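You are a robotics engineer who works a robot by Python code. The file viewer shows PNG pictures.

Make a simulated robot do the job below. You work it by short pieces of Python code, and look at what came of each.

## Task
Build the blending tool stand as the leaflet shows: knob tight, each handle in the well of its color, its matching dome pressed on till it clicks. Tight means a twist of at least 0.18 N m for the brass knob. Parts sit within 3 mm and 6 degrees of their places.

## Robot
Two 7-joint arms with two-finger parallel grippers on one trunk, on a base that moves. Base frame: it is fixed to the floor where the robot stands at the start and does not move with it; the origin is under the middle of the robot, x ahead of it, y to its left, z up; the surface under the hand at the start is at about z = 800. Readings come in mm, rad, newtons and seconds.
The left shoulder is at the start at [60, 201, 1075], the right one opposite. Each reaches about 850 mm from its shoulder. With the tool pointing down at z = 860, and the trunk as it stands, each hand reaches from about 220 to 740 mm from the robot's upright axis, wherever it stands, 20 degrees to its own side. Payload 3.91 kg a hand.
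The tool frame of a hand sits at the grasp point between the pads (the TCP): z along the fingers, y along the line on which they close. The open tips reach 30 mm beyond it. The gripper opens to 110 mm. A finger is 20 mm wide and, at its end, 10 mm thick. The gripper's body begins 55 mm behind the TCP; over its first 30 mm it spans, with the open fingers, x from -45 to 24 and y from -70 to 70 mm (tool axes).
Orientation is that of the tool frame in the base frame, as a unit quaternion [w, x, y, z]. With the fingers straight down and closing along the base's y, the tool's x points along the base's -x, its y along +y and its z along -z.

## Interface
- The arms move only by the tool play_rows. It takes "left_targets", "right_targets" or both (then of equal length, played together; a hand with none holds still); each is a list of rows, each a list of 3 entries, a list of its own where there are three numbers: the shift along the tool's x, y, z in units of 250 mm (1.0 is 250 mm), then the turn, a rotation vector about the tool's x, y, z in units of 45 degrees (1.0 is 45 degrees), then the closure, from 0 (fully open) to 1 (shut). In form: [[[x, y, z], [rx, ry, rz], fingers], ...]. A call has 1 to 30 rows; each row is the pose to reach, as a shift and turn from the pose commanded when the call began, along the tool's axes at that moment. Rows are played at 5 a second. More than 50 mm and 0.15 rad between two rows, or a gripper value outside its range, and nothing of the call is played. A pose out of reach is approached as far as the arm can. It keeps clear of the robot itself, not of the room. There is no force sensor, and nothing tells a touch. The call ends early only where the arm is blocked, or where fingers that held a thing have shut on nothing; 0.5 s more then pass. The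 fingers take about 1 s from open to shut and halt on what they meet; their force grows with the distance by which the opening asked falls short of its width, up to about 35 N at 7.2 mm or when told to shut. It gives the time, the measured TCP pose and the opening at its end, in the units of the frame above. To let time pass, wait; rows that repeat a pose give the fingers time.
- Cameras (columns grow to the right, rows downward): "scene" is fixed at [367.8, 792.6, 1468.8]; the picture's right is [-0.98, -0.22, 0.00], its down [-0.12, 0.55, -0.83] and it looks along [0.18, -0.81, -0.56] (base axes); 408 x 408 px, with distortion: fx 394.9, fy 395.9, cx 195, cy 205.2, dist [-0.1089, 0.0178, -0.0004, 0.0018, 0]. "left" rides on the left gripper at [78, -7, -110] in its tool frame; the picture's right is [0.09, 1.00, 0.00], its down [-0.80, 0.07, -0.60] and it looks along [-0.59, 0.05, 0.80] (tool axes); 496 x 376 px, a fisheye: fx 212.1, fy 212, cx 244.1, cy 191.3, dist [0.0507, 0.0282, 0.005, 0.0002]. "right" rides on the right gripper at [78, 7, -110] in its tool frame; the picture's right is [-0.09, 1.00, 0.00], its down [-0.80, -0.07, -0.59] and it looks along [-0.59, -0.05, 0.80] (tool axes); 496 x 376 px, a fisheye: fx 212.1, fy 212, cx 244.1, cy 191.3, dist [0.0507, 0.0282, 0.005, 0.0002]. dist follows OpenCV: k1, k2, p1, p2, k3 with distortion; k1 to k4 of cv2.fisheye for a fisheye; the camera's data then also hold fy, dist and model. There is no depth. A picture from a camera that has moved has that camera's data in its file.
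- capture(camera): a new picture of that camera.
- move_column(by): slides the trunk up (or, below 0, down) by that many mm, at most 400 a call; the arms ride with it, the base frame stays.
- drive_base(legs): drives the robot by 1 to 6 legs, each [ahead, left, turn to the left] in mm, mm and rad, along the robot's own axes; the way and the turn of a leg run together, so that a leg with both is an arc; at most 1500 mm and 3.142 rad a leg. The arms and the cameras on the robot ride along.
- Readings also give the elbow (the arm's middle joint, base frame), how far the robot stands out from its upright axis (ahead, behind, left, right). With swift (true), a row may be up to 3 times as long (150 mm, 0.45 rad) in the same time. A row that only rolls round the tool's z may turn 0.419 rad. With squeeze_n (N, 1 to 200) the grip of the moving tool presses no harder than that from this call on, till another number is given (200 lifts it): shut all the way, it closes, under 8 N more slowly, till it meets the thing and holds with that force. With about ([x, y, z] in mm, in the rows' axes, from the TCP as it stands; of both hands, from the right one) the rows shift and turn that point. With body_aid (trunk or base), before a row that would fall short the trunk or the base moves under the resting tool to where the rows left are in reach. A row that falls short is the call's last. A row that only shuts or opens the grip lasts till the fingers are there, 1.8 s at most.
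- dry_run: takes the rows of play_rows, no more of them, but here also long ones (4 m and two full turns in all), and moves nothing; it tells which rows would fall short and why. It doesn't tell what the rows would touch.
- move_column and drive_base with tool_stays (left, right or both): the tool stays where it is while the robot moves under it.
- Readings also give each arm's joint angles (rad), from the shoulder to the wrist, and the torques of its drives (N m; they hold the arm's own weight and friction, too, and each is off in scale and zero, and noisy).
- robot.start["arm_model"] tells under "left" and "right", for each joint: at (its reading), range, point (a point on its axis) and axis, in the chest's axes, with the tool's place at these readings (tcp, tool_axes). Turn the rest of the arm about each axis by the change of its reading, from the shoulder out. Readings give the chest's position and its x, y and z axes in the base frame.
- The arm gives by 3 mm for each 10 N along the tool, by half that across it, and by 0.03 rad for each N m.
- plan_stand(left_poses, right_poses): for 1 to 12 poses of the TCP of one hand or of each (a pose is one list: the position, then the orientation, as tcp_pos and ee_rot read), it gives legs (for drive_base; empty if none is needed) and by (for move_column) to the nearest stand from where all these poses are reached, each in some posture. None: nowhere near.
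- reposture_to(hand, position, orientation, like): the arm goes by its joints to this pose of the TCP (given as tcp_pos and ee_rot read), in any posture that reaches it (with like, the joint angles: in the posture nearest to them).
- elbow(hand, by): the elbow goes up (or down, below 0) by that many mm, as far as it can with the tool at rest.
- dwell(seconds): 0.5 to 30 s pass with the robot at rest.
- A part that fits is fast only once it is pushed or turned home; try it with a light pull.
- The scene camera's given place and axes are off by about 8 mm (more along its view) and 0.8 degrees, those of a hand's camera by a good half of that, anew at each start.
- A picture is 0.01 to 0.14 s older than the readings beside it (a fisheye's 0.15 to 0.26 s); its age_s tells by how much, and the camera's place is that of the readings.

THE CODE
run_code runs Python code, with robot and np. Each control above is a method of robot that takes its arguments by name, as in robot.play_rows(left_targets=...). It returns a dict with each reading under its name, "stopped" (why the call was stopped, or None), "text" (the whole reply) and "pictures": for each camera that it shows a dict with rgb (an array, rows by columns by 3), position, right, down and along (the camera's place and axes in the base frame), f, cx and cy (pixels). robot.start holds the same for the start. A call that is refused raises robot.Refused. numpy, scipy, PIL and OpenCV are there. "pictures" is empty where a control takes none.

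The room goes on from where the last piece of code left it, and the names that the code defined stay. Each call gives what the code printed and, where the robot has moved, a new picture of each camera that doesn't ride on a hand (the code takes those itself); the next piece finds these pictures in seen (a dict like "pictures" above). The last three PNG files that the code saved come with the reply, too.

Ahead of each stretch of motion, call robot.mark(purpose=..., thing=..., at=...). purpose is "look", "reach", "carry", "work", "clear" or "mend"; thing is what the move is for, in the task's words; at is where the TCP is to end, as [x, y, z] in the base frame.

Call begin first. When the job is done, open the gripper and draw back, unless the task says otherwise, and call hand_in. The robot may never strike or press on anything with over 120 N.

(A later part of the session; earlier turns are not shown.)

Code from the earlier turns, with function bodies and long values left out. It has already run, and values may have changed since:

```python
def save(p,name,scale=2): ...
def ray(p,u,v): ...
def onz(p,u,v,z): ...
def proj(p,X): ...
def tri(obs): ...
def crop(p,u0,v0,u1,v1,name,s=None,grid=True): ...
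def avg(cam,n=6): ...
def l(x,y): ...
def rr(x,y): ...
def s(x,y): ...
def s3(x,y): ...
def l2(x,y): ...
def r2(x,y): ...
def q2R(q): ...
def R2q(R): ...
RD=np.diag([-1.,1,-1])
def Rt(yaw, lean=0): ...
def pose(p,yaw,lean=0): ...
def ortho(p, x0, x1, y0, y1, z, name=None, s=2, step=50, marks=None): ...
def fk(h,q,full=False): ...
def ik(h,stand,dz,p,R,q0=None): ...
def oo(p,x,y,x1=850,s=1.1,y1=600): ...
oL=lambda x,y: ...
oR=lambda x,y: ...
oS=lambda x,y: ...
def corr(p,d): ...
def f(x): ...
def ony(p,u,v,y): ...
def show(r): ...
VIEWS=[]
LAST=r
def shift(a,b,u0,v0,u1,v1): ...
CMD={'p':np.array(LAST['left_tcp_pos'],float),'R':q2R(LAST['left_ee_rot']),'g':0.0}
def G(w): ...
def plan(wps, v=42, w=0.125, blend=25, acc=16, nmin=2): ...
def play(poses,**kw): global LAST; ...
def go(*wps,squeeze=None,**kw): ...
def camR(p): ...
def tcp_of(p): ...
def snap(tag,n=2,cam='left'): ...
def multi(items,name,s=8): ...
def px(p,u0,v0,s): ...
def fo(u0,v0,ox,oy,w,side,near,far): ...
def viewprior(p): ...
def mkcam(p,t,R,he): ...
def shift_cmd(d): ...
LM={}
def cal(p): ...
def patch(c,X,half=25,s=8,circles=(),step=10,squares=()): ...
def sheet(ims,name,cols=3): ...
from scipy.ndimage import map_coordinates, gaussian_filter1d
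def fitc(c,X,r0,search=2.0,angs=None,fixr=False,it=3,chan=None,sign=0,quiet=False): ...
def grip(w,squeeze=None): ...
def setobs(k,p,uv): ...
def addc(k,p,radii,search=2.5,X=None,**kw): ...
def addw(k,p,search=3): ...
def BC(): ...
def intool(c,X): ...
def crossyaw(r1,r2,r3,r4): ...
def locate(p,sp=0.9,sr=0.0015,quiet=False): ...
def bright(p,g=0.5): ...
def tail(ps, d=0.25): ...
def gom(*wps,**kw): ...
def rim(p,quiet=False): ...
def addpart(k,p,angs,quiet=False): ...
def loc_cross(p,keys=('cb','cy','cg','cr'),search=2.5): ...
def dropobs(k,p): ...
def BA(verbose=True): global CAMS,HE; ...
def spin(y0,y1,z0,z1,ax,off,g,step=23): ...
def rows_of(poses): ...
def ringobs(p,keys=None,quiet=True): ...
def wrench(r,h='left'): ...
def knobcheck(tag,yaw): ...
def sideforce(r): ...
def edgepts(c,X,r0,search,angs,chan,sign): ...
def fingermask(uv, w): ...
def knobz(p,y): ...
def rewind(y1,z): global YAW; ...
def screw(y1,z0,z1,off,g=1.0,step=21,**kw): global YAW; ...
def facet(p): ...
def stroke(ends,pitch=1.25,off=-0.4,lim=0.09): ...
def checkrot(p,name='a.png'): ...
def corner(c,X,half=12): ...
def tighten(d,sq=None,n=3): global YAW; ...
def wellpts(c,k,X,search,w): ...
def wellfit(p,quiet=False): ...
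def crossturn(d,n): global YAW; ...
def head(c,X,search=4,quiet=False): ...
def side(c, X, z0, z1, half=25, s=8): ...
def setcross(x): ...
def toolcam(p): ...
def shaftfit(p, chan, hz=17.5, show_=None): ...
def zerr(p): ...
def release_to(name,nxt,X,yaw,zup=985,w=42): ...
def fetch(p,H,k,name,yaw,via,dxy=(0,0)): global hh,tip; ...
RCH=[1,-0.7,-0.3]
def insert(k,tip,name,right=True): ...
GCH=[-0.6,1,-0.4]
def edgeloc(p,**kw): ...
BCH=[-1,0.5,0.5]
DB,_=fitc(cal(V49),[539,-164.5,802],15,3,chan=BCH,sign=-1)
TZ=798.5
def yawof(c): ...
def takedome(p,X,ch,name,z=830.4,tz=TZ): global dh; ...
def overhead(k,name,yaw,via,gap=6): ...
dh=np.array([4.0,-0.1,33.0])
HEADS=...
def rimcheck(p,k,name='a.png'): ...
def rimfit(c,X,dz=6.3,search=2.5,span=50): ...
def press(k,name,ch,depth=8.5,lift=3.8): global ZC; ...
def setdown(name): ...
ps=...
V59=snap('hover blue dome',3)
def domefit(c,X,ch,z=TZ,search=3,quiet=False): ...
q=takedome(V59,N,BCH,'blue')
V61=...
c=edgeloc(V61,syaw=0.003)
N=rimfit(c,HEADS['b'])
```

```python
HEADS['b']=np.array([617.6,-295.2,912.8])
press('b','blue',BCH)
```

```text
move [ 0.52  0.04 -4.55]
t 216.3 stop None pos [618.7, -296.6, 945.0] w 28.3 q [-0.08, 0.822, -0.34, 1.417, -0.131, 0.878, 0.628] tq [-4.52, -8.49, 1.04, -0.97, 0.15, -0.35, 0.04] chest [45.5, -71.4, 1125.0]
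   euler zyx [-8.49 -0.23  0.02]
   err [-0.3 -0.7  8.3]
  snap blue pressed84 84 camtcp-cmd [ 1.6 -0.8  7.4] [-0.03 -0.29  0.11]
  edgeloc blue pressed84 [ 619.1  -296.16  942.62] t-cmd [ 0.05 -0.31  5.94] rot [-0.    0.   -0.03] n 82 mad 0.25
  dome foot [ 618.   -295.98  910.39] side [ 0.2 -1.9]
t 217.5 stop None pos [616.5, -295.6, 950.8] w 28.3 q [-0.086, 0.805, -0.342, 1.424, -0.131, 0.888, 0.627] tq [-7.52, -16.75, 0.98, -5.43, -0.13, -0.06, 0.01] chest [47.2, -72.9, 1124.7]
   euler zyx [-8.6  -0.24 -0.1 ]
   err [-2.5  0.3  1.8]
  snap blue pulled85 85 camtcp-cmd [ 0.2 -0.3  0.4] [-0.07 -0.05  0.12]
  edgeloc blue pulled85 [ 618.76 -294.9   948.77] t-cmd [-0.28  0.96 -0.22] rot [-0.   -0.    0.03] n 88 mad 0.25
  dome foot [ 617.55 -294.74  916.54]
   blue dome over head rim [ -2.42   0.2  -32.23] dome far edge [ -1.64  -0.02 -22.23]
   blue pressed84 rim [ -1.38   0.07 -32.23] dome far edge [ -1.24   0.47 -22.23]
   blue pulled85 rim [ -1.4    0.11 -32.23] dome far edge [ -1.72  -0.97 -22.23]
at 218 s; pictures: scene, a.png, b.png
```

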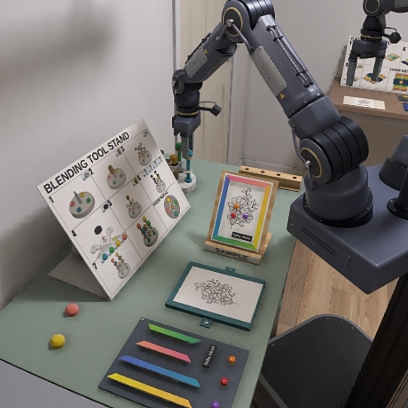

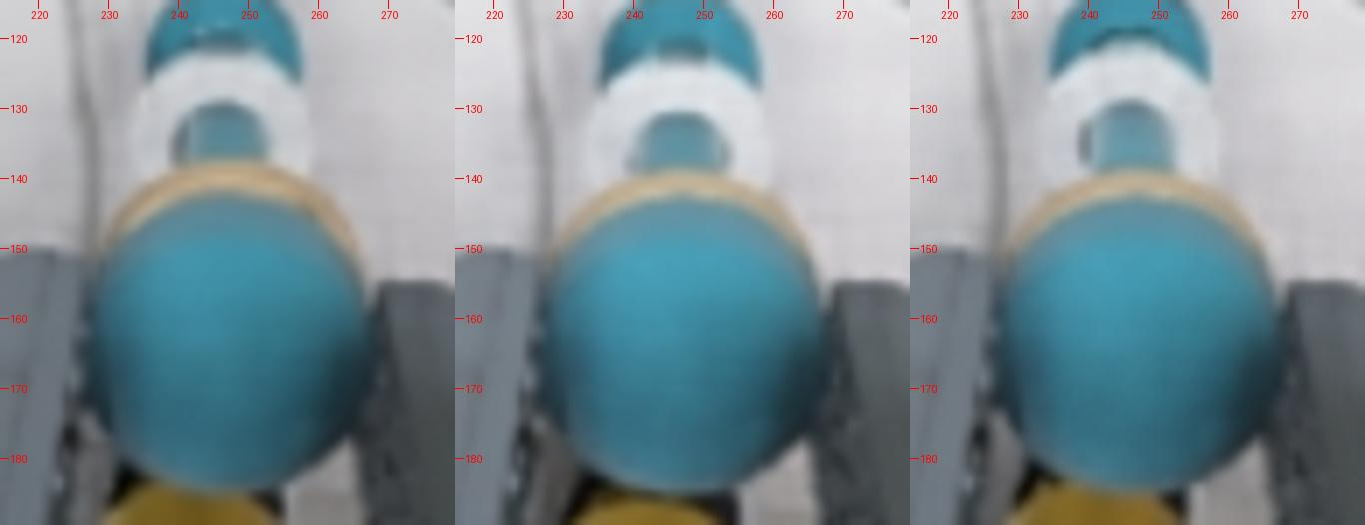

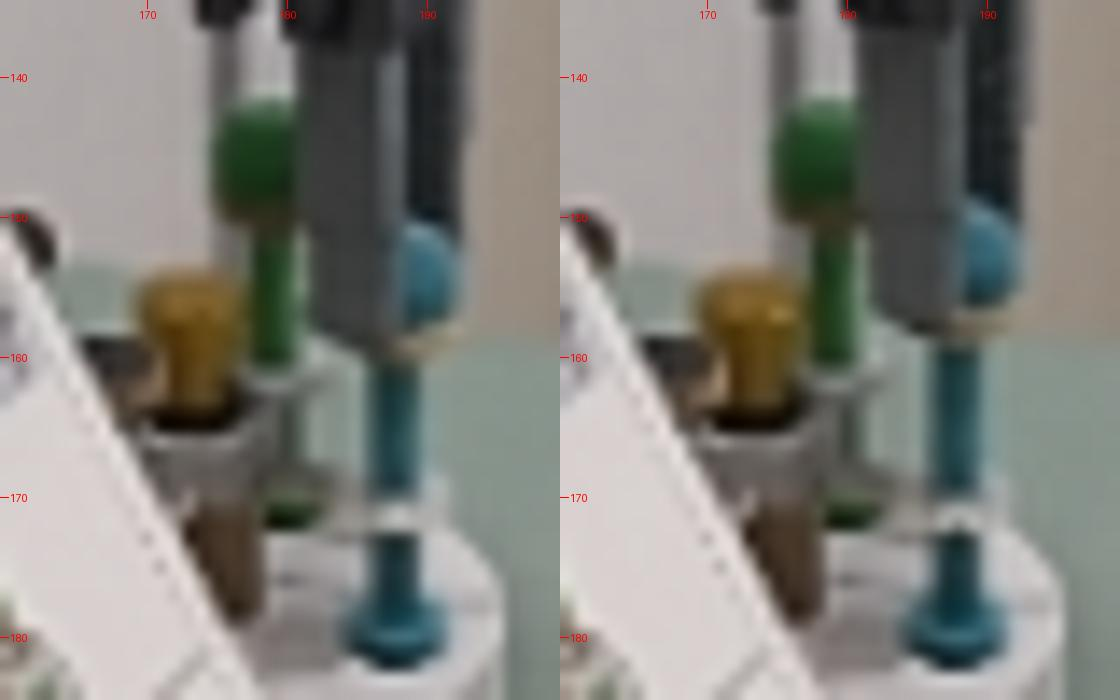

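```python
setdown('blue')
robot.mark(purpose='reach',thing='yellow dome',at=[747.7,364.7,831])
ps=tail(plan([([*CMD['p'][:2],995],None,None),([612,-110,1000],None,None),([650,180,985],Rt(0),G(46)),([745,360,945],Rt(0),None),([747.7,364.7,870],Rt(0),None)],blend=24))
print(len(ps),robot.dry_run(left_targets=rows_of(ps+[(np.array([747.7,364.7,830]),Rt(0),1)]))['text']); play(ps)
V64=snap('hover yellow dome',4); save(bright(V64,.7),'a.png',2)
YC2=[0.5,0.5,-1]
N=domefit(cal(V64),np.array([747.7,364.7,799.3]),YC2,799.3)
sheet([patch(bright(cal(V64),.7),N,25,10,circles=[15]),patch(bright(cal(V64),.7),N+[0,0,10],25,10,circles=[15])],'b.png')
```

```text
t 218.3 stop None pos [618.0, -295.6, 944.4] w 28.3 q [-0.08, 0.817, -0.34, 1.422, -0.131, 0.88, 0.627] tq [-6.29, -14.93, 1.36, -5.54, -0.03, -0.12, -0.03] chest [47.0, -72.8, 1124.8]
   euler zyx [-8.6  -0.23  0.02]
   err [-1.   0.3  0.4]
t 219.1 stop None pos [619.0, -295.7, 944.6] w 42.1 q [-0.079, 0.819, -0.34, 1.421, -0.129, 0.88, 0.625] tq [-7.56, -16.73, 1.11, -5.39, -0.07, -0.06, 0.0] chest [47.1, -72.8, 1124.7]
   euler zyx [-8.72 -0.11  0.01]
   err [-0.   0.2  0.6]
23 every row is in reach
t 224.7 stop None pos [745.2, 367.2, 870.1] w 45.1 q [1.325, 1.019, -0.387, 0.634, 0.319, 1.176, -0.705] tq [-1.14, -22.48, -0.53, -6.48, -0.12, 0.0, -0.04] chest [46.8, -70.0, 1125.5]
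   euler zyx [-0.11  0.11 -0.  ]
   err [-2.5  2.5  0.1]
  snap hover yellow dome 86 camtcp-cmd [ 0.6  1.4 -0.9] [ 0.02  0.18 -0.23]
  dome blob [748.  362.5 799.3] near [747.9 361.6 799.3] far [745.7 362.  809.3]
at 225 s; pictures: scene, a.png, b.png
```

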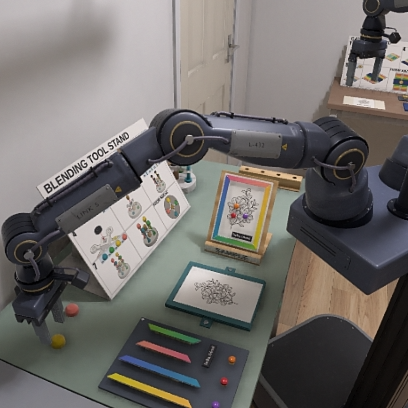

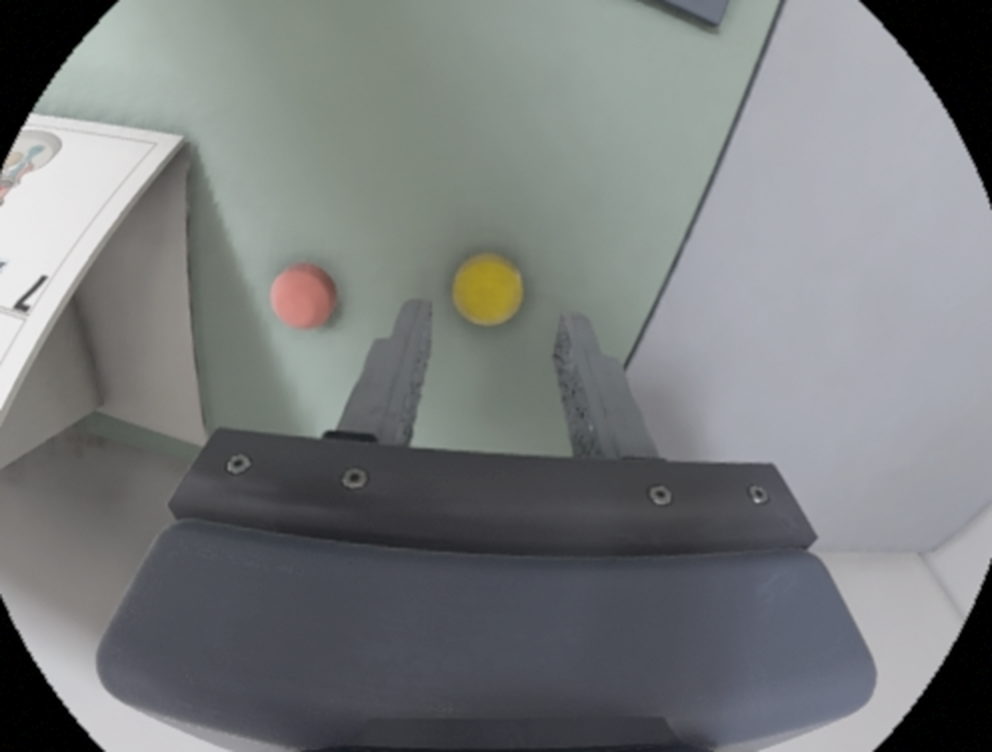

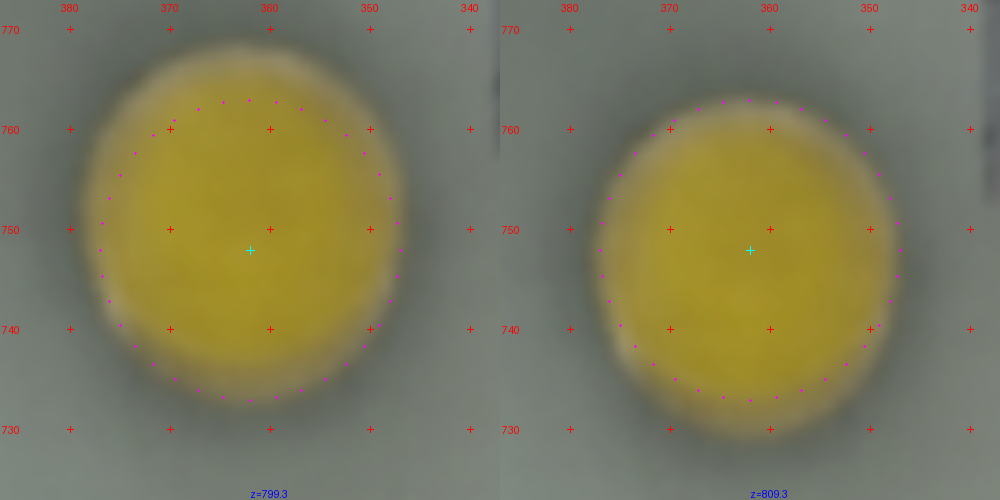

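```python
c=cal(V64); DRd=domefit(c,onz(c,151.5,147.5,805),RCH,799.3); print('leaf BL',onz(c,185/2-.5,137/2-.5,800),onz(c,204/2-.5,440/2-.5,800))
q=takedome(V64,N,YC2,'yellow',831.7,799.3); dh[1]=0
V66=overhead('y','yellow',-8.7,[([*CMD['p'][:2],900],None,None),([735,345,960],None,None),([650,180,990],None,None),([612,-110,1002],Rt(-8.7),None),([640,-295,1002],None,None)],gap=5)
EK={'keys':('cb','cg','cy','cr'),'sp':0.9}; c=edgeloc(V66,syaw=0.003); rimcheck(V66,'y'); N=rimfit(c,HEADS['y']); print(N,c['R'].T@(N-HEADS['y'])); save(V66,'b.png',2); head(c,HEADS['r'])
```

```text
dome blob [756.7 277.1 799.3] near [756.5 277.  799.3] far [756.  277.  809.3]
leaf BL [681.93085119 225.53263534 800.        ] [865.74990415 181.20853832 800.        ]
  dome blob [748.  362.5 799.3] near [747.3 362.1 799.3] far [745.7 362.1 809.3]
t 225.8 stop None pos [746.2, 361.9, 831.2] w 41.2 q [1.332, 1.096, -0.379, 0.599, 0.323, 1.134, -0.688] tq [-1.02, -23.15, -0.17, -5.87, -0.1, -0.07, -0.05] chest [46.9, -69.8, 1125.5]
   euler zyx [0.23 0.46 0.  ]
   err [-1.4  0.3 -0.5]
t 226.9 stop None pos [745.9, 361.9, 831.6] w 28.4 q [1.332, 1.093, -0.379, 0.609, 0.323, 1.127, -0.695] tq [-1.28, -22.41, -0.34, -6.01, -0.14, -0.09, 0.0] chest [46.9, -69.9, 1125.5]
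   euler zyx [-0.11  0.23  0.11]
   err [-1.7  0.3 -0.1]
  snap yellow dome held 87 camtcp-cmd [-1.4  1.1 -1.4] [ 0.07  0.24 -0.23]
  dome blob [748.1 362.3 799.3] near [746.9 361.8 799.3] far [746.7 361.7 809.3]
  dome foot in tool [ 0.18 -0.03 32.18]
t 233.5 stop None pos [715.3, -309.7, 948.7] w 28.4 q [0.087, 1.0, -0.298, 0.946, -0.093, 1.129, 0.492] tq [-8.53, -19.32, 1.25, -6.83, -0.01, 0.06, -0.02] chest [47.7, -71.7, 1125.3]
   euler zyx [-8.49 -0.03 -0.34]
   err [-1.   1.2 -1. ]
  snap yellow dome over head 88 camtcp-cmd [ 0.2  0.2 -1.1] [-0.39 -0.03  0.14]
  edgeloc yellow dome over head [ 715.2  -310.73  950.  ] t-cmd [-1.09  0.13  0.32] rot [-0.01  0.02  0.13] n 138 mad 0.2
  dome-head [-1.09  0.28  5.02]
[ 716.32132889 -311.20626283  912.8       ] [-0.23457772 -0.07246701  0.00030538]
  circle [ 674.52 -253.23  912.8 ] r 13.34 mad 0.03
at 233 s; pictures: scene, a.png, b.png
```

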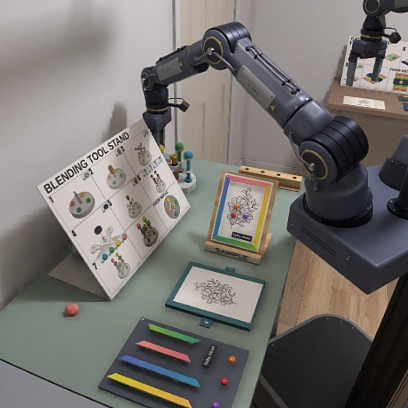

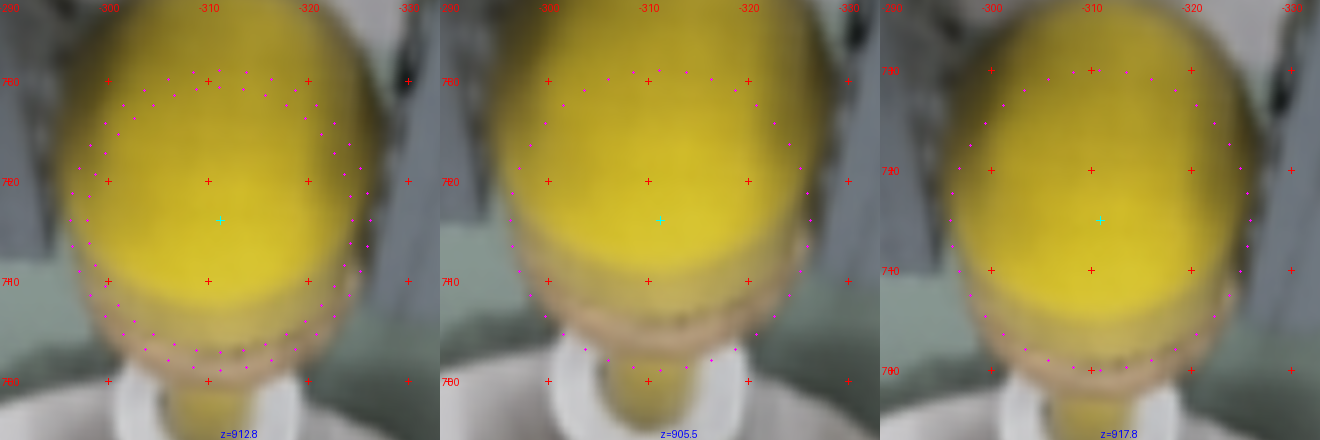

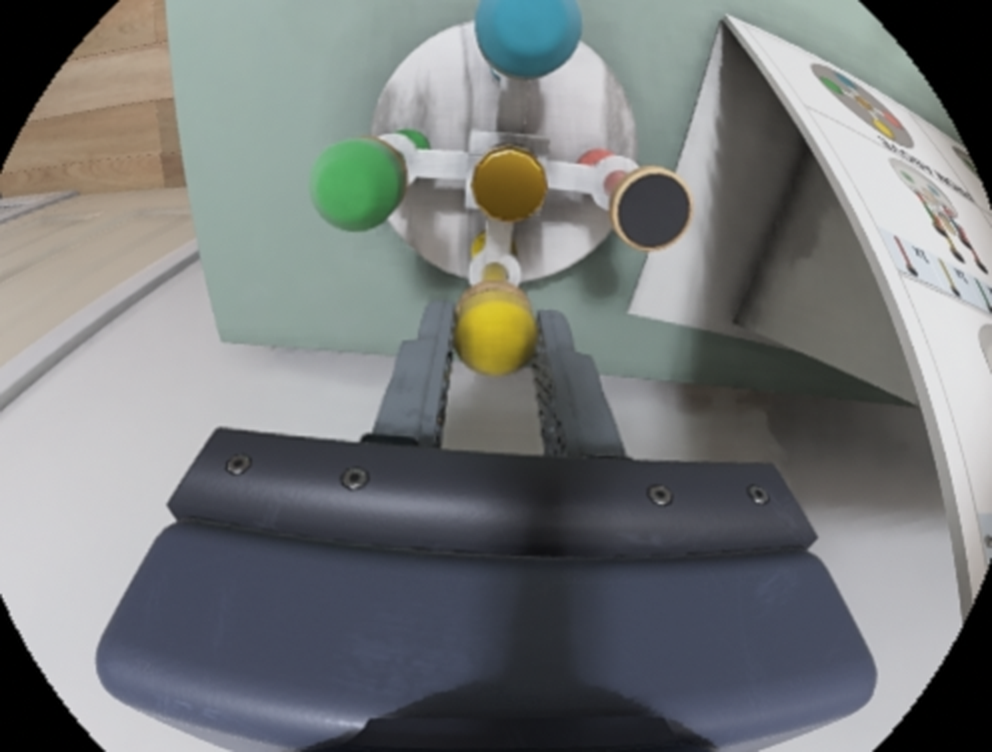

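```python
dh[0]=-0.4
press('y','yellow',YC2)
R5=avg('right',3); crop(R5,410,140,490,220,'b.png',10)
```

```text
move [ 0.51 -0.2  -5.02]
t 234.9 stop None pos [717.0, -311.6, 943.3] w 28.4 q [0.089, 1.019, -0.3, 0.93, -0.094, 1.126, 0.496] tq [-6.24, -12.06, 1.35, -3.25, 0.44, -0.26, 0.01] chest [45.3, -71.7, 1125.0]
   euler zyx [-8.49 -0.23  0.02]
   err [ 0.2 -0.5  7.1]
  snap yellow pressed89 89 camtcp-cmd [ 1.4 -0.7  8.2] [-0.13 -0.19  0.07]
  edgeloc yellow pressed89 [ 715.9  -310.5   944.01] t-cmd [-0.9   0.57  7.85] rot [-0.    0.01  0.09] n 144 mad 0.2
  dome foot [ 716.4  -310.6   911.83] side [-0.6 -2.6]
t 236.0 stop None pos [715.5, -310.6, 949.3] w 28.4 q [0.084, 1.004, -0.3, 0.941, -0.096, 1.133, 0.497] tq [-8.65, -19.69, 1.13, -6.67, -0.03, 0.0, -0.03] chest [47.1, -73.8, 1125.4]
   euler zyx [-8.49 -0.12 -0.11]
   err [-1.3  0.5  0.8]
  snap yellow pulled90 90 camtcp-cmd [-0.5  0.   1.5] [-0.05 -0.02  0.1 ]
  edgeloc yellow pulled90 [ 715.73 -311.05  949.25] t-cmd [-1.07  0.01  0.79] rot [-0.    0.02  0.14] n 146 mad 0.23
  dome foot [ 716.13 -311.14  917.07]
   yellow dome over head rim [ -0.81  -0.37 -32.18] dome far edge [ -0.13   0.01 -22.18]
   yellow pressed89 rim [  0.52  -0.1  -32.18] dome far edge [ -0.1    0.12 -22.18]
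   yellow pulled90 rim [ -1.    -0.04 -32.18] dome far edge [  0.02  -0.17 -22.18]
at 236 s; pictures: scene, a.png, b.png
```

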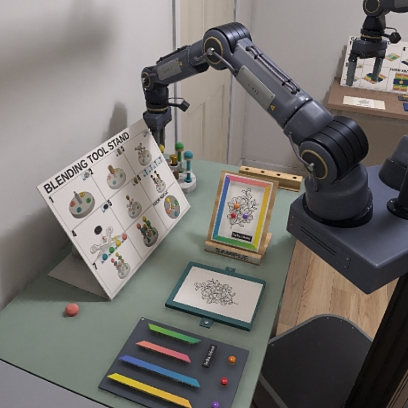

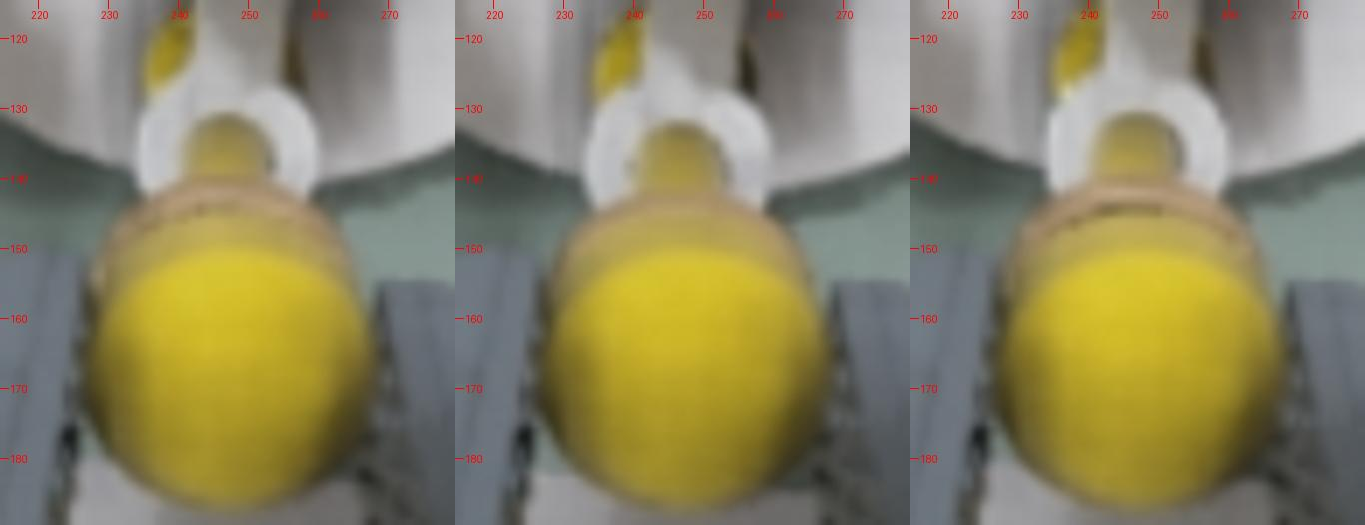

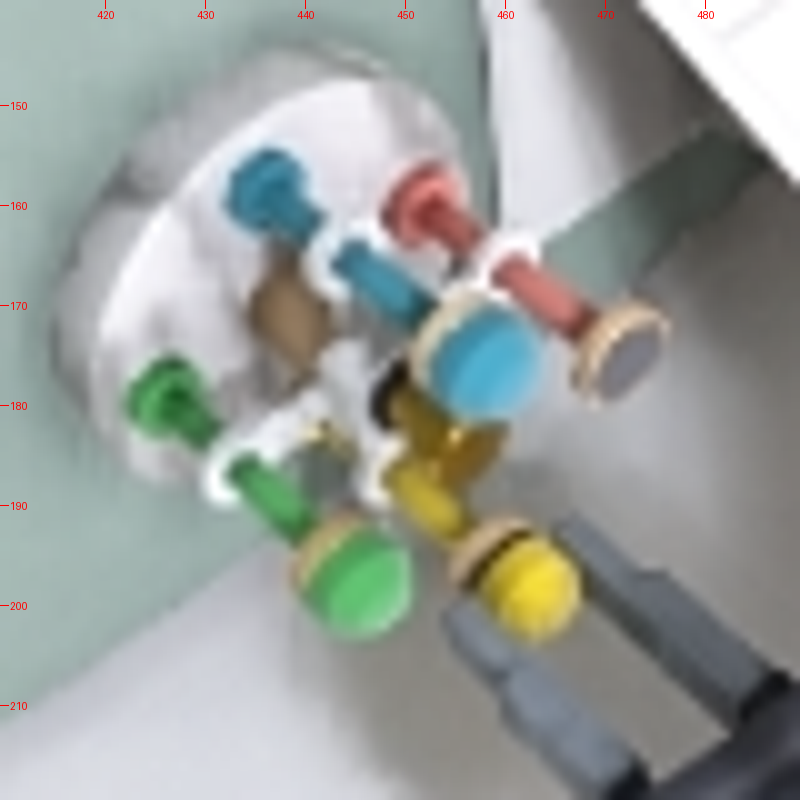

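```python
c=cal(VIEWS[-1]); HEADS['y'][:2]=rimfit(c,HEADS['y'])[:2]-[0.25,0]; print(HEADS['y'])
press('y','yellow',YC2,depth=12.5)
R5=avg('right',3); crop(R5,410,140,490,220,'b.png',10)
```

```text
[ 716.17703256 -311.00587157  912.8       ]
  move [ 0.05  0.13 -4.27]
t 237.2 stop None pos [716.5, -310.5, 943.0] w 28.2 q [0.089, 1.021, -0.302, 0.929, -0.096, 1.122, 0.497] tq [-4.95, -8.46, 1.24, -1.23, 0.43, -0.27, 0.02] chest [46.1, -72.1, 1124.4]
   euler zyx [-8.38 -0.46  0.03]
   err [-0.3  0.4 11.3]
  snap yellow pressed91 91 camtcp-cmd [ 0.6 -0.9 11.8] [ 0.03 -0.36  0.16]
  edgeloc yellow pressed91 [ 715.94 -310.68  943.87] t-cmd [-0.9   0.25 12.17] rot [-0.    0.02  0.06] n 151 mad 0.23
  dome foot [ 716.56 -310.74  911.69] side [-0.6 -2.6]
t 238.3 stop None pos [717.3, -311.2, 949.3] w 28.5 q [0.084, 1.009, -0.302, 0.932, -0.098, 1.138, 0.497] tq [-10.02, -19.57, 1.4, -6.64, 0.38, -0.21, -0.01] chest [47.3, -72.5, 1124.9]
   euler zyx [-8.6   0.02  0.23]
   err [ 0.5 -0.3  1.3]
  snap yellow pulled92 92 camtcp-cmd [ 2.2 -0.2  1.4] [ 0.24 -0.07  0.11]
  edgeloc yellow pulled92 [ 716.43 -310.16  948.05] t-cmd [-0.42  0.77  0.05] rot [0.   0.02 0.14] n 145 mad 0.24
  dome foot [ 716.82 -310.15  915.86]
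   yellow pulled90 rim [ -1.    -0.04 -32.18] dome far edge [  0.02  -0.17 -22.18]
   yellow pressed91 rim [  0.56  -0.1  -32.18] dome far edge [  0.12   0.   -22.18]
   yellow pulled92 rim [  0.84   0.08 -32.18] dome far edge [  0.11   0.54 -22.18]
at 238 s; pictures: scene, a.png, b.png
```

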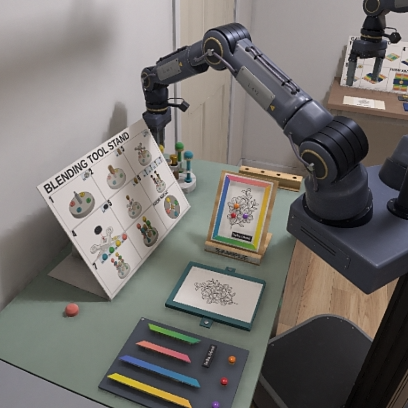

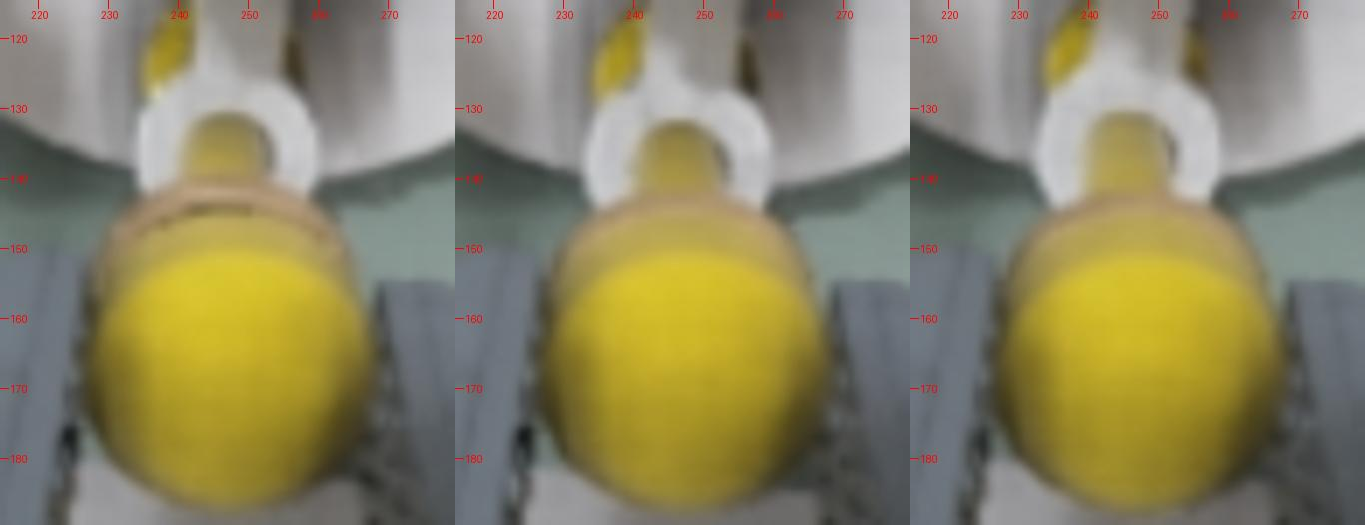

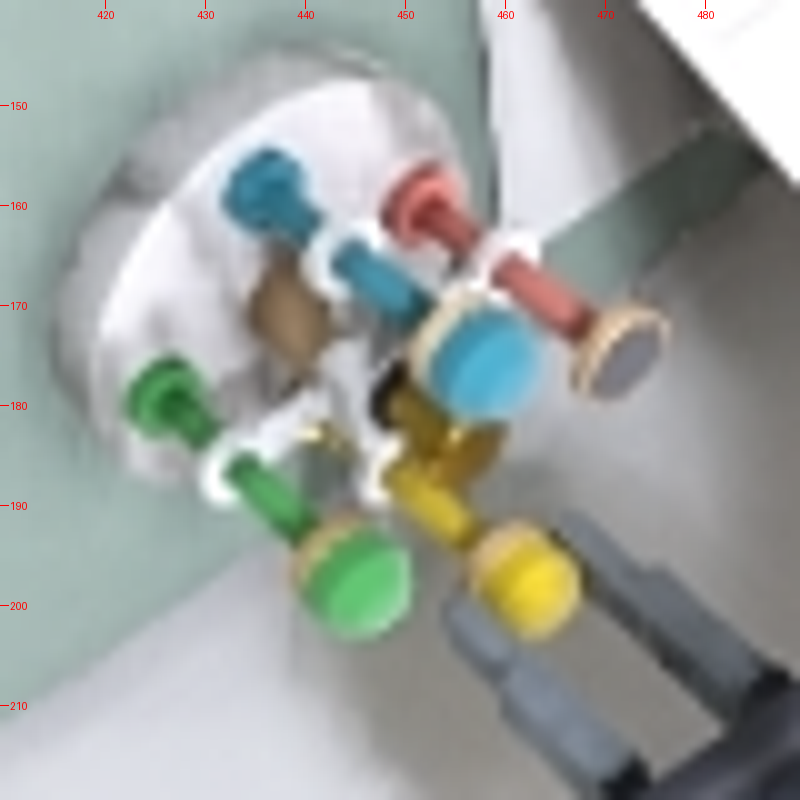

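```python
setdown('yellow')
robot.mark(purpose='reach',thing='red dome',at=[756.5,277,831.7])
ps=tail(plan([([*CMD['p'][:2],998],None,None),([640,-292,1003],None,None),([612,-110,1005],Rt(-35),None),([665,200,1000],Rt(-90),G(46)),([752,285,965],Rt(-99),None),([756.5,278,905],Rt(-99),None),([756.5,277.5,870],Rt(-99),None)],blend=20))
print(len(ps),robot.dry_run(left_targets=rows_of((ps+[(np.array([756.5,277,830]),Rt(-99),1)])[-30:]))['text']); play(ps)
V71=snap('hover red dome',4); save(bright(V71,.7),'a.png',2)
N=domefit(cal(V71),DRd,RCH,799.3)
sheet([patch(bright(cal(V71),.7),N,25,10,circles=[15]),patch(bright(cal(V71),.7),N+[0,0,10],25,10,circles=[15])],'b.png')
```

```text
t 239.1 stop None pos [715.8, -311.1, 943.7] w 28.5 q [0.086, 1.018, -0.304, 0.934, -0.098, 1.129, 0.499] tq [-9.56, -19.4, 1.87, -6.32, 0.66, -0.31, -0.02] chest [47.2, -72.4, 1124.9]
   euler zyx [-8.49  0.15  0.45]
   err [-1.  -0.2  0.7]
t 239.9 stop None pos [716.1, -311.0, 944.4] w 42.3 q [0.086, 1.012, -0.302, 0.941, -0.096, 1.121, 0.497] tq [-8.12, -20.12, 1.2, -6.37, 0.04, -0.09, -0.04] chest [47.2, -72.7, 1124.9]
   euler zyx [-8.49 -0.23  0.02]
   err [-0.7 -0.1  1.4]
24 every row is in reach
t 245.7 stop None pos [755.5, 276.8, 871.6] w 45.2 q [1.23, 0.878, -0.164, 0.923, 0.049, 1.011, -2.215] tq [-2.44, -21.74, 0.58, -6.02, -0.16, -0.1, -0.01] chest [47.2, -71.1, 1124.1]
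   euler zyx [-99.08  -0.17  -0.15]
   err [-1.  -0.7  1.6]
  snap hover red dome 93 camtcp-cmd [ 0.1 -0.2  1. ] [-0.14  0.17 -0.09]
  dome blob [753.4 278.1 799.3] near [753.1 278.3 799.3] far [752.8 278.5 809.3]
at 246 s; pictures: scene, a.png, b.png
```

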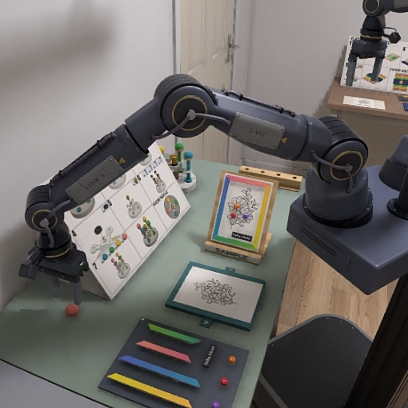

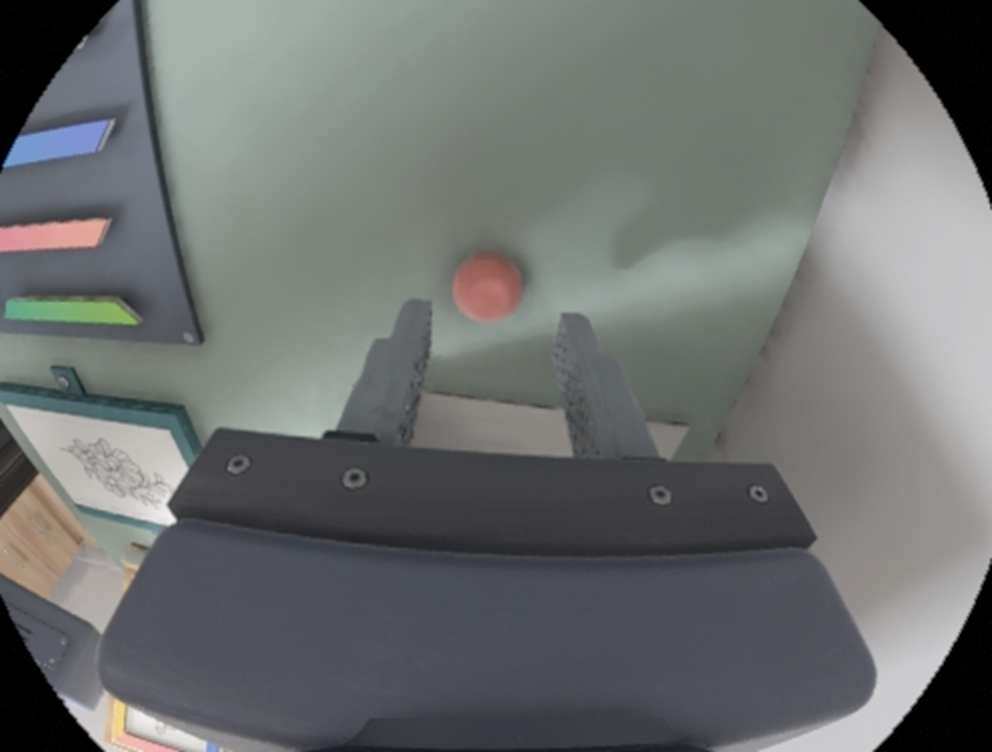

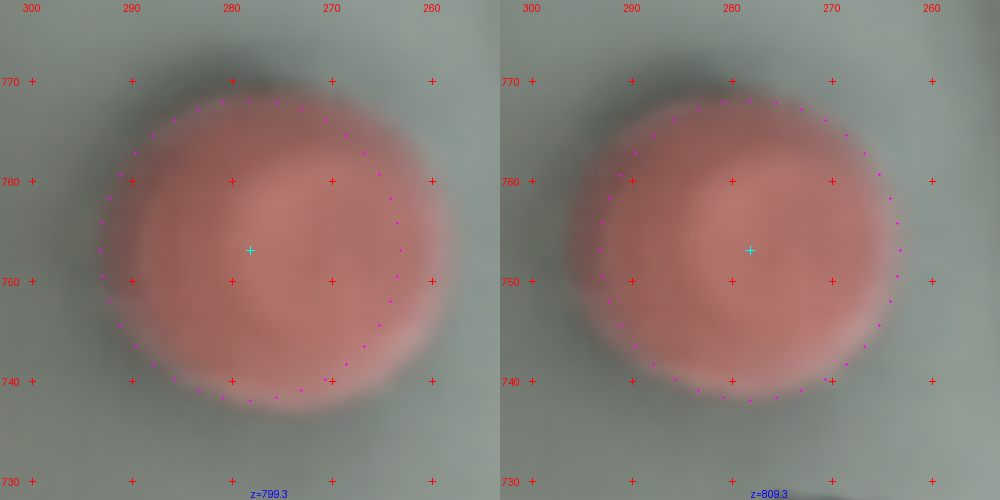

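```python
robot.mark(purpose='reach',thing='red dome',at=[float(N[0]),float(N[1]),831.7])
q=takedome(V71,N,RCH,'red',831.7,799.3); print(dh); dh[1]=0
Rg=Rt(81.3); tgt=np.r_[LM['wr'][:2],912.8+5]-Rg@dh; print(tgt)
via=[([*CMD['p'][:2],905],None,None),([750,288,975],None,None),([665,200,1005],Rt(-75),None),([612,-110,1008],Rt(30),None),([625,-255,1005],Rt(81.3),None)]
ps=tail(plan(via+[([tgt[0],tgt[1],tgt[2]+32],Rg,None),(tgt-[0.3,0.2,0.3],Rg,None)],blend=18,acc=11,v=40,w=0.135))
print(len(ps))
for p,R,g in ps: print(p.round(0), round(np.degrees(np.arctan2(-R[1,0],-R[0,0])),1))
idx=np.unique(np.linspace(0,len(ps)-1,29).round().astype(int))
print(robot.dry_run(left_targets=rows_of([ps[i] for i in idx]+[(tgt-[0,0,18],Rg,1)]))['text'])
save(q['rgb'],'a.png') if 'save' in globals() else None
```

```text
dome blob [753.4 278.1 799.3] near [753.1 278.3 799.3] far [752.8 278.5 809.3]
t 247.5 stop None pos [751.3, 278.4, 830.9] w 39.1 q [1.248, 0.946, -0.155, 0.922, 0.051, 0.939, -2.222] tq [-1.52, -21.31, 0.43, -6.23, -0.06, 0.01, -0.06] chest [47.3, -71.1, 1124.1]
   euler zyx [-98.92   0.09   0.07]
   err [-2.  -0.  -0.8]
t 248.7 stop None pos [751.1, 278.4, 831.0] w 27.9 q [1.246, 0.948, -0.155, 0.916, 0.049, 0.946, -2.22] tq [-1.36, -21.5, 0.56, -5.97, -0.13, -0.01, -0.03] chest [47.3, -71.1, 1124.1]
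   euler zyx [-98.92  -0.01  -0.16]
   err [-2.2 -0.  -0.7]
  snap red dome held 94 camtcp-cmd [-1.   1.1 -1. ] [ 0.01  0.18 -0.14]
  dome blob [752.8 279.3 799.3] near [752.2 279.7 799.3] far [752.7 280.3 809.3]
  dome foot in tool [ 1.06 -0.23 32.16]
[ 1.0627381  -0.22755175 32.15824848]
[ 674.70242408 -252.61250033  949.95824848]
34
[753. 278. 840.] -99.0
[753. 278. 859.] -99.0
[753. 278. 888.] -99.0
[752. 282. 928.] -99.0
[749. 285. 965.] -98.7
[729. 267. 982.] -93.2
[703. 239. 992.] -85.7
[ 676.  212. 1001.] -78.2
[ 663.  187. 1005.] -70.6
[ 659.  165. 1005.] -63.0
[ 655.  142. 1006.] -55.4
[ 651.  120. 1006.] -47.8
[ 647.   97. 1006.] -40.2
[ 644.   75. 1006.] -32.6
[ 640.   52. 1006.] -25.0
[ 636.   30. 1007.] -17.4
[ 632.    8. 1007.] -9.8
[ 628.  -15. 1007.] -2.2
[ 624.  -37. 1007.] 5.4
[ 621.  -60. 1008.] 13.0
[ 617.  -82. 1008.] 20.6
[ 613. -105. 1008.] 28.2
[ 613. -126. 1008.] 35.8
[ 615. -148. 1007.] 43.4
[ 617. -169. 1007.] 51.0
[ 619. -191. 1006.] 58.6
[ 621. -212. 1006.] 66.2
[ 623. -234. 1005.] 73.8
[ 630. -252. 1003.] 80.4
[ 660. -253.  989.] 81.3
[ 674. -253.  971.] 81.3
[ 674. -253.  955.] 81.3
[ 674. -253.  950.] 81.3
[ 674. -253.  950.] 81.3
every row is in reach
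Traceback (most recent call last):
  File "code103", line 10, in <module>
    save(q['rgb'],'a.png') if 'save' in globals() else None
    ~~~~^^^^^^^^^^^^^^^^^^
  File "code1", line 6, in save
    im=Image.fromarray(p['rgb']); im=im.resize((im.width*scale,im.height*scale),Image.LANCZOS); im.save(name)
                       ~^^^^^^^
IndexError: only integers, slices (`:`), ellipsis (`...`), numpy.newaxis (`None`) and integer or boolean arrays are valid indices
at 249 s; pictures: scene
```

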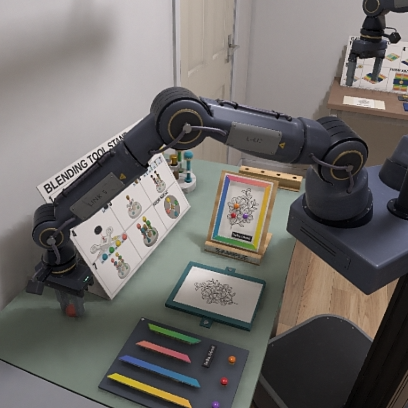

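```python
ps=tail(plan(via+[([tgt[0],tgt[1],tgt[2]+32],Rg,None),(tgt-[0.3,0.2,0.3],Rg,None)],blend=18,acc=12,v=48,w=0.149))
print(len(ps))
if len(ps)>30:
    via2=[([*CMD['p'][:2],905],None,None),([750,288,975],None,None),([665,200,1005],Rt(-77),None),([612,-110,1008],Rt(35),None),([625,-255,1005],Rt(81.3),None)]
    for acc in (12,13,14,15,16):
        ps=tail(plan(via2+[([tgt[0],tgt[1],tgt[2]+32],Rg,None),(tgt-[0.3,0.2,0.3],Rg,None)],blend=18,acc=acc,v=49,w=0.149))
        print(acc,len(ps))
        if len(ps)<=30: break
for p,R,g in ps[-8:]: print(p.round(1), round(np.degrees(np.arctan2(-R[1,0],-R[0,0])),1))
```

```text
31
12 31
13 31
14 31
15 30
[ 618.8 -186.2 1006.4] 59.3
[ 621.2 -212.8 1005.9] 67.8
[ 623.6 -239.3 1005.3] 76.3
[ 643.1 -254.1  996.6] 81.3
[ 671.1 -252.8  977.2] 81.3
[ 674.5 -252.8  957.1] 81.3
[ 674.4 -252.8  949.9] 81.3
[ 674.4 -252.8  949.7] 81.3
at 249 s; pictures: none, as the robot has not moved
```

```python
robot.mark(purpose='carry',thing='red dome onto the red handle',at=[float(tgt[0]),float(tgt[1]),float(tgt[2]-5)])
t=robot.dry_run(left_targets=rows_of(ps))['text']; assert t.startswith('every'),t
play(ps); V=snap('red dome over head',4)
EK={'keys':('cb','cg','cy','cr'),'sp':0.9}; c=edgeloc(V,syaw=0.003); rimcheck(V,'r'); print(rimfit(c,HEADS['r']))
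save(V,'c.png'); crop(avg('right',3),410,140,490,220,'b.png',10)
```

```text
t 255.7 stop None pos [673.6, -252.2, 951.2] w 27.9 q [-0.093, 0.86, -0.607, 1.328, 0.145, 0.939, 1.88] tq [-7.3, -16.38, 0.23, -5.81, -0.02, -0.13, -0.01] chest [46.5, -72.6, 1123.6]
   euler zyx [81.33  0.24 -0.1 ]
   err [-0.8  0.6  1.5]
  snap red dome over head 95 camtcp-cmd [-1.  -0.5  0.4] [-0.25 -0.   -0.12]
  edgeloc red dome over head [ 673.44 -253.21  951.74] t-cmd [-0.97 -0.4   2.08] rot [-0.02  0.01  0.13] n 112 mad 0.22
  dome-head [-1.32 -1.05  6.78]
[ 674.59289022 -253.31318193  912.8       ]
at 256 s; pictures: scene, a.png, c.png, b.png
```

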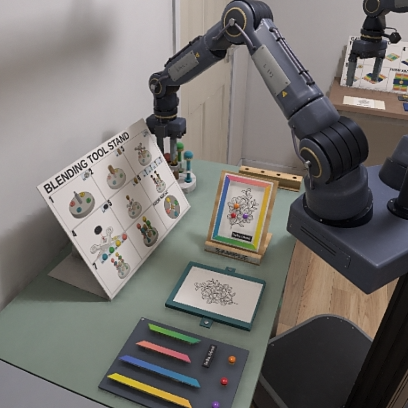

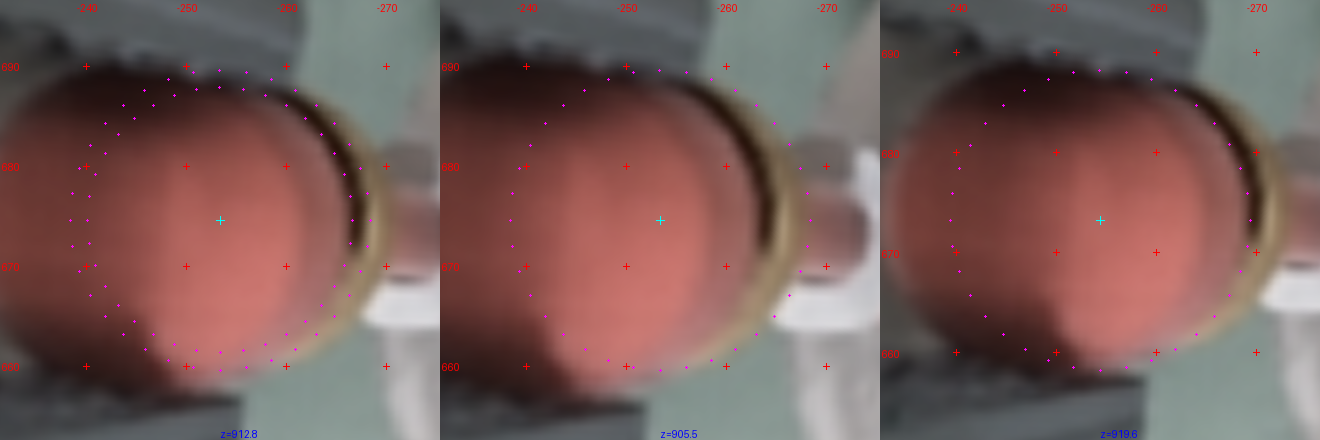

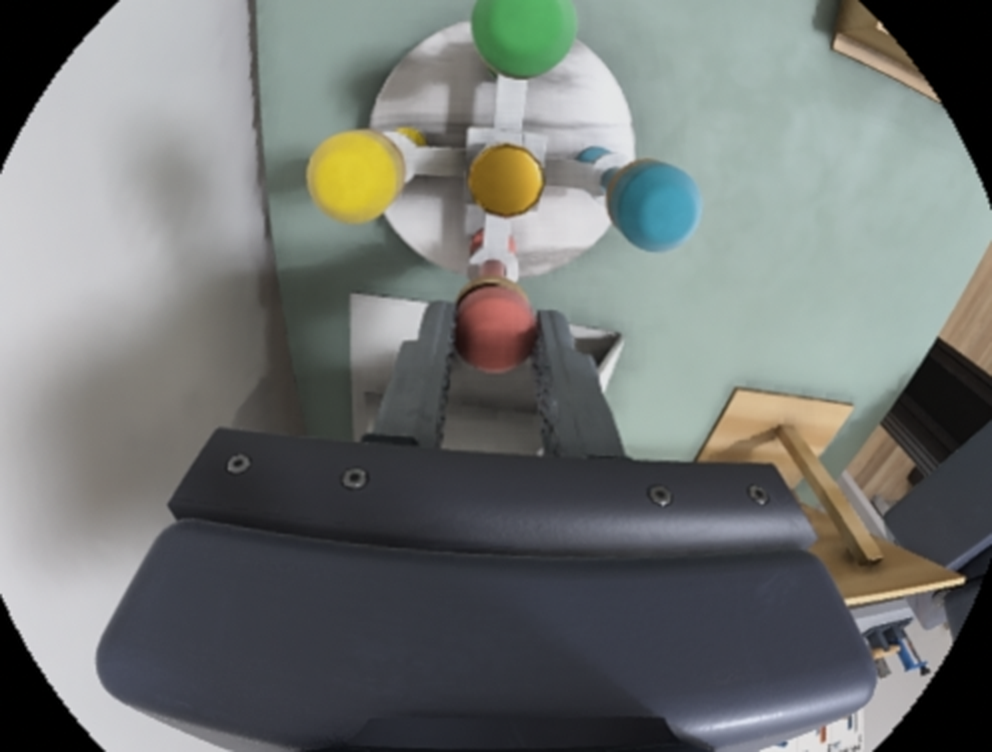

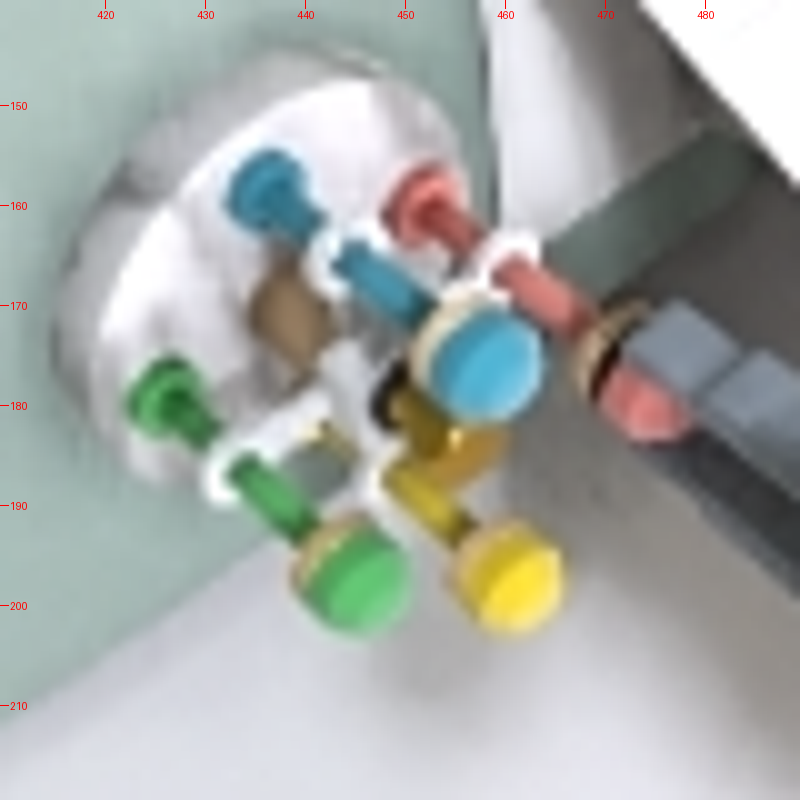

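```python
press('r','red',RCH,depth=12)
crop(avg('right',3),410,140,490,220,'c.png',10)
```

```text
move [ 1.32  1.05 -6.78]
t 256.9 stop None pos [674.8, -252.8, 944.6] w 27.8 q [-0.075, 0.881, -0.6, 1.309, 0.152, 0.934, 1.871] tq [0.34, -3.36, 1.0, 1.68, 0.04, -0.65, -0.06] chest [43.9, -71.7, 1125.2]
   euler zyx [81.24  0.4  -0.11]
   err [-0.9 -1.  13.7]
  snap red pressed96 96 camtcp-cmd [ 1.7 -1.7 14.4] [-0.3  -0.04 -0.16]
  edgeloc red pressed96 [ 675.31 -253.05  945.51] t-cmd [-0.4  -1.29 14.63] rot [-0.01 -0.    0.15] n 115 mad 0.25
  dome foot [ 675.18 -254.31  913.36] side [ 2.2 -1.8]
t 257.8 stop None pos [674.4, -252.7, 946.5] w 28.0 q [-0.08, 0.867, -0.602, 1.323, 0.152, 0.934, 1.869] tq [-6.12, -17.57, -0.41, -5.5, -0.48, -0.09, -0.03] chest [47.2, -72.2, 1124.2]
   euler zyx [81.24  0.48 -0.04]
   err [-1.3 -0.9 -0.2]
  snap red pulled97 97 camtcp-cmd [ 0.9 -0.6 -2. ] [-0.45  0.11 -0.16]
  edgeloc red pulled97 [ 675.42 -253.16  946.08] t-cmd [-0.3  -1.39 -0.6 ] rot [-0.02 -0.    0.14] n 115 mad 0.25
  dome foot [ 675.24 -254.35  913.93]
   red dome over head rim [ -2.34  -1.35 -32.16] dome far edge [ -1.16   0.24 -22.16]
   red pressed96 rim [  0.06   0.02 -32.16] dome far edge [ -1.34   0.27 -22.16]
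   red pulled97 rim [ -0.26   0.13 -32.16] dome far edge [ -1.4    0.09 -22.16]
at 258 s; pictures: scene, a.png, b.png, c.png
```

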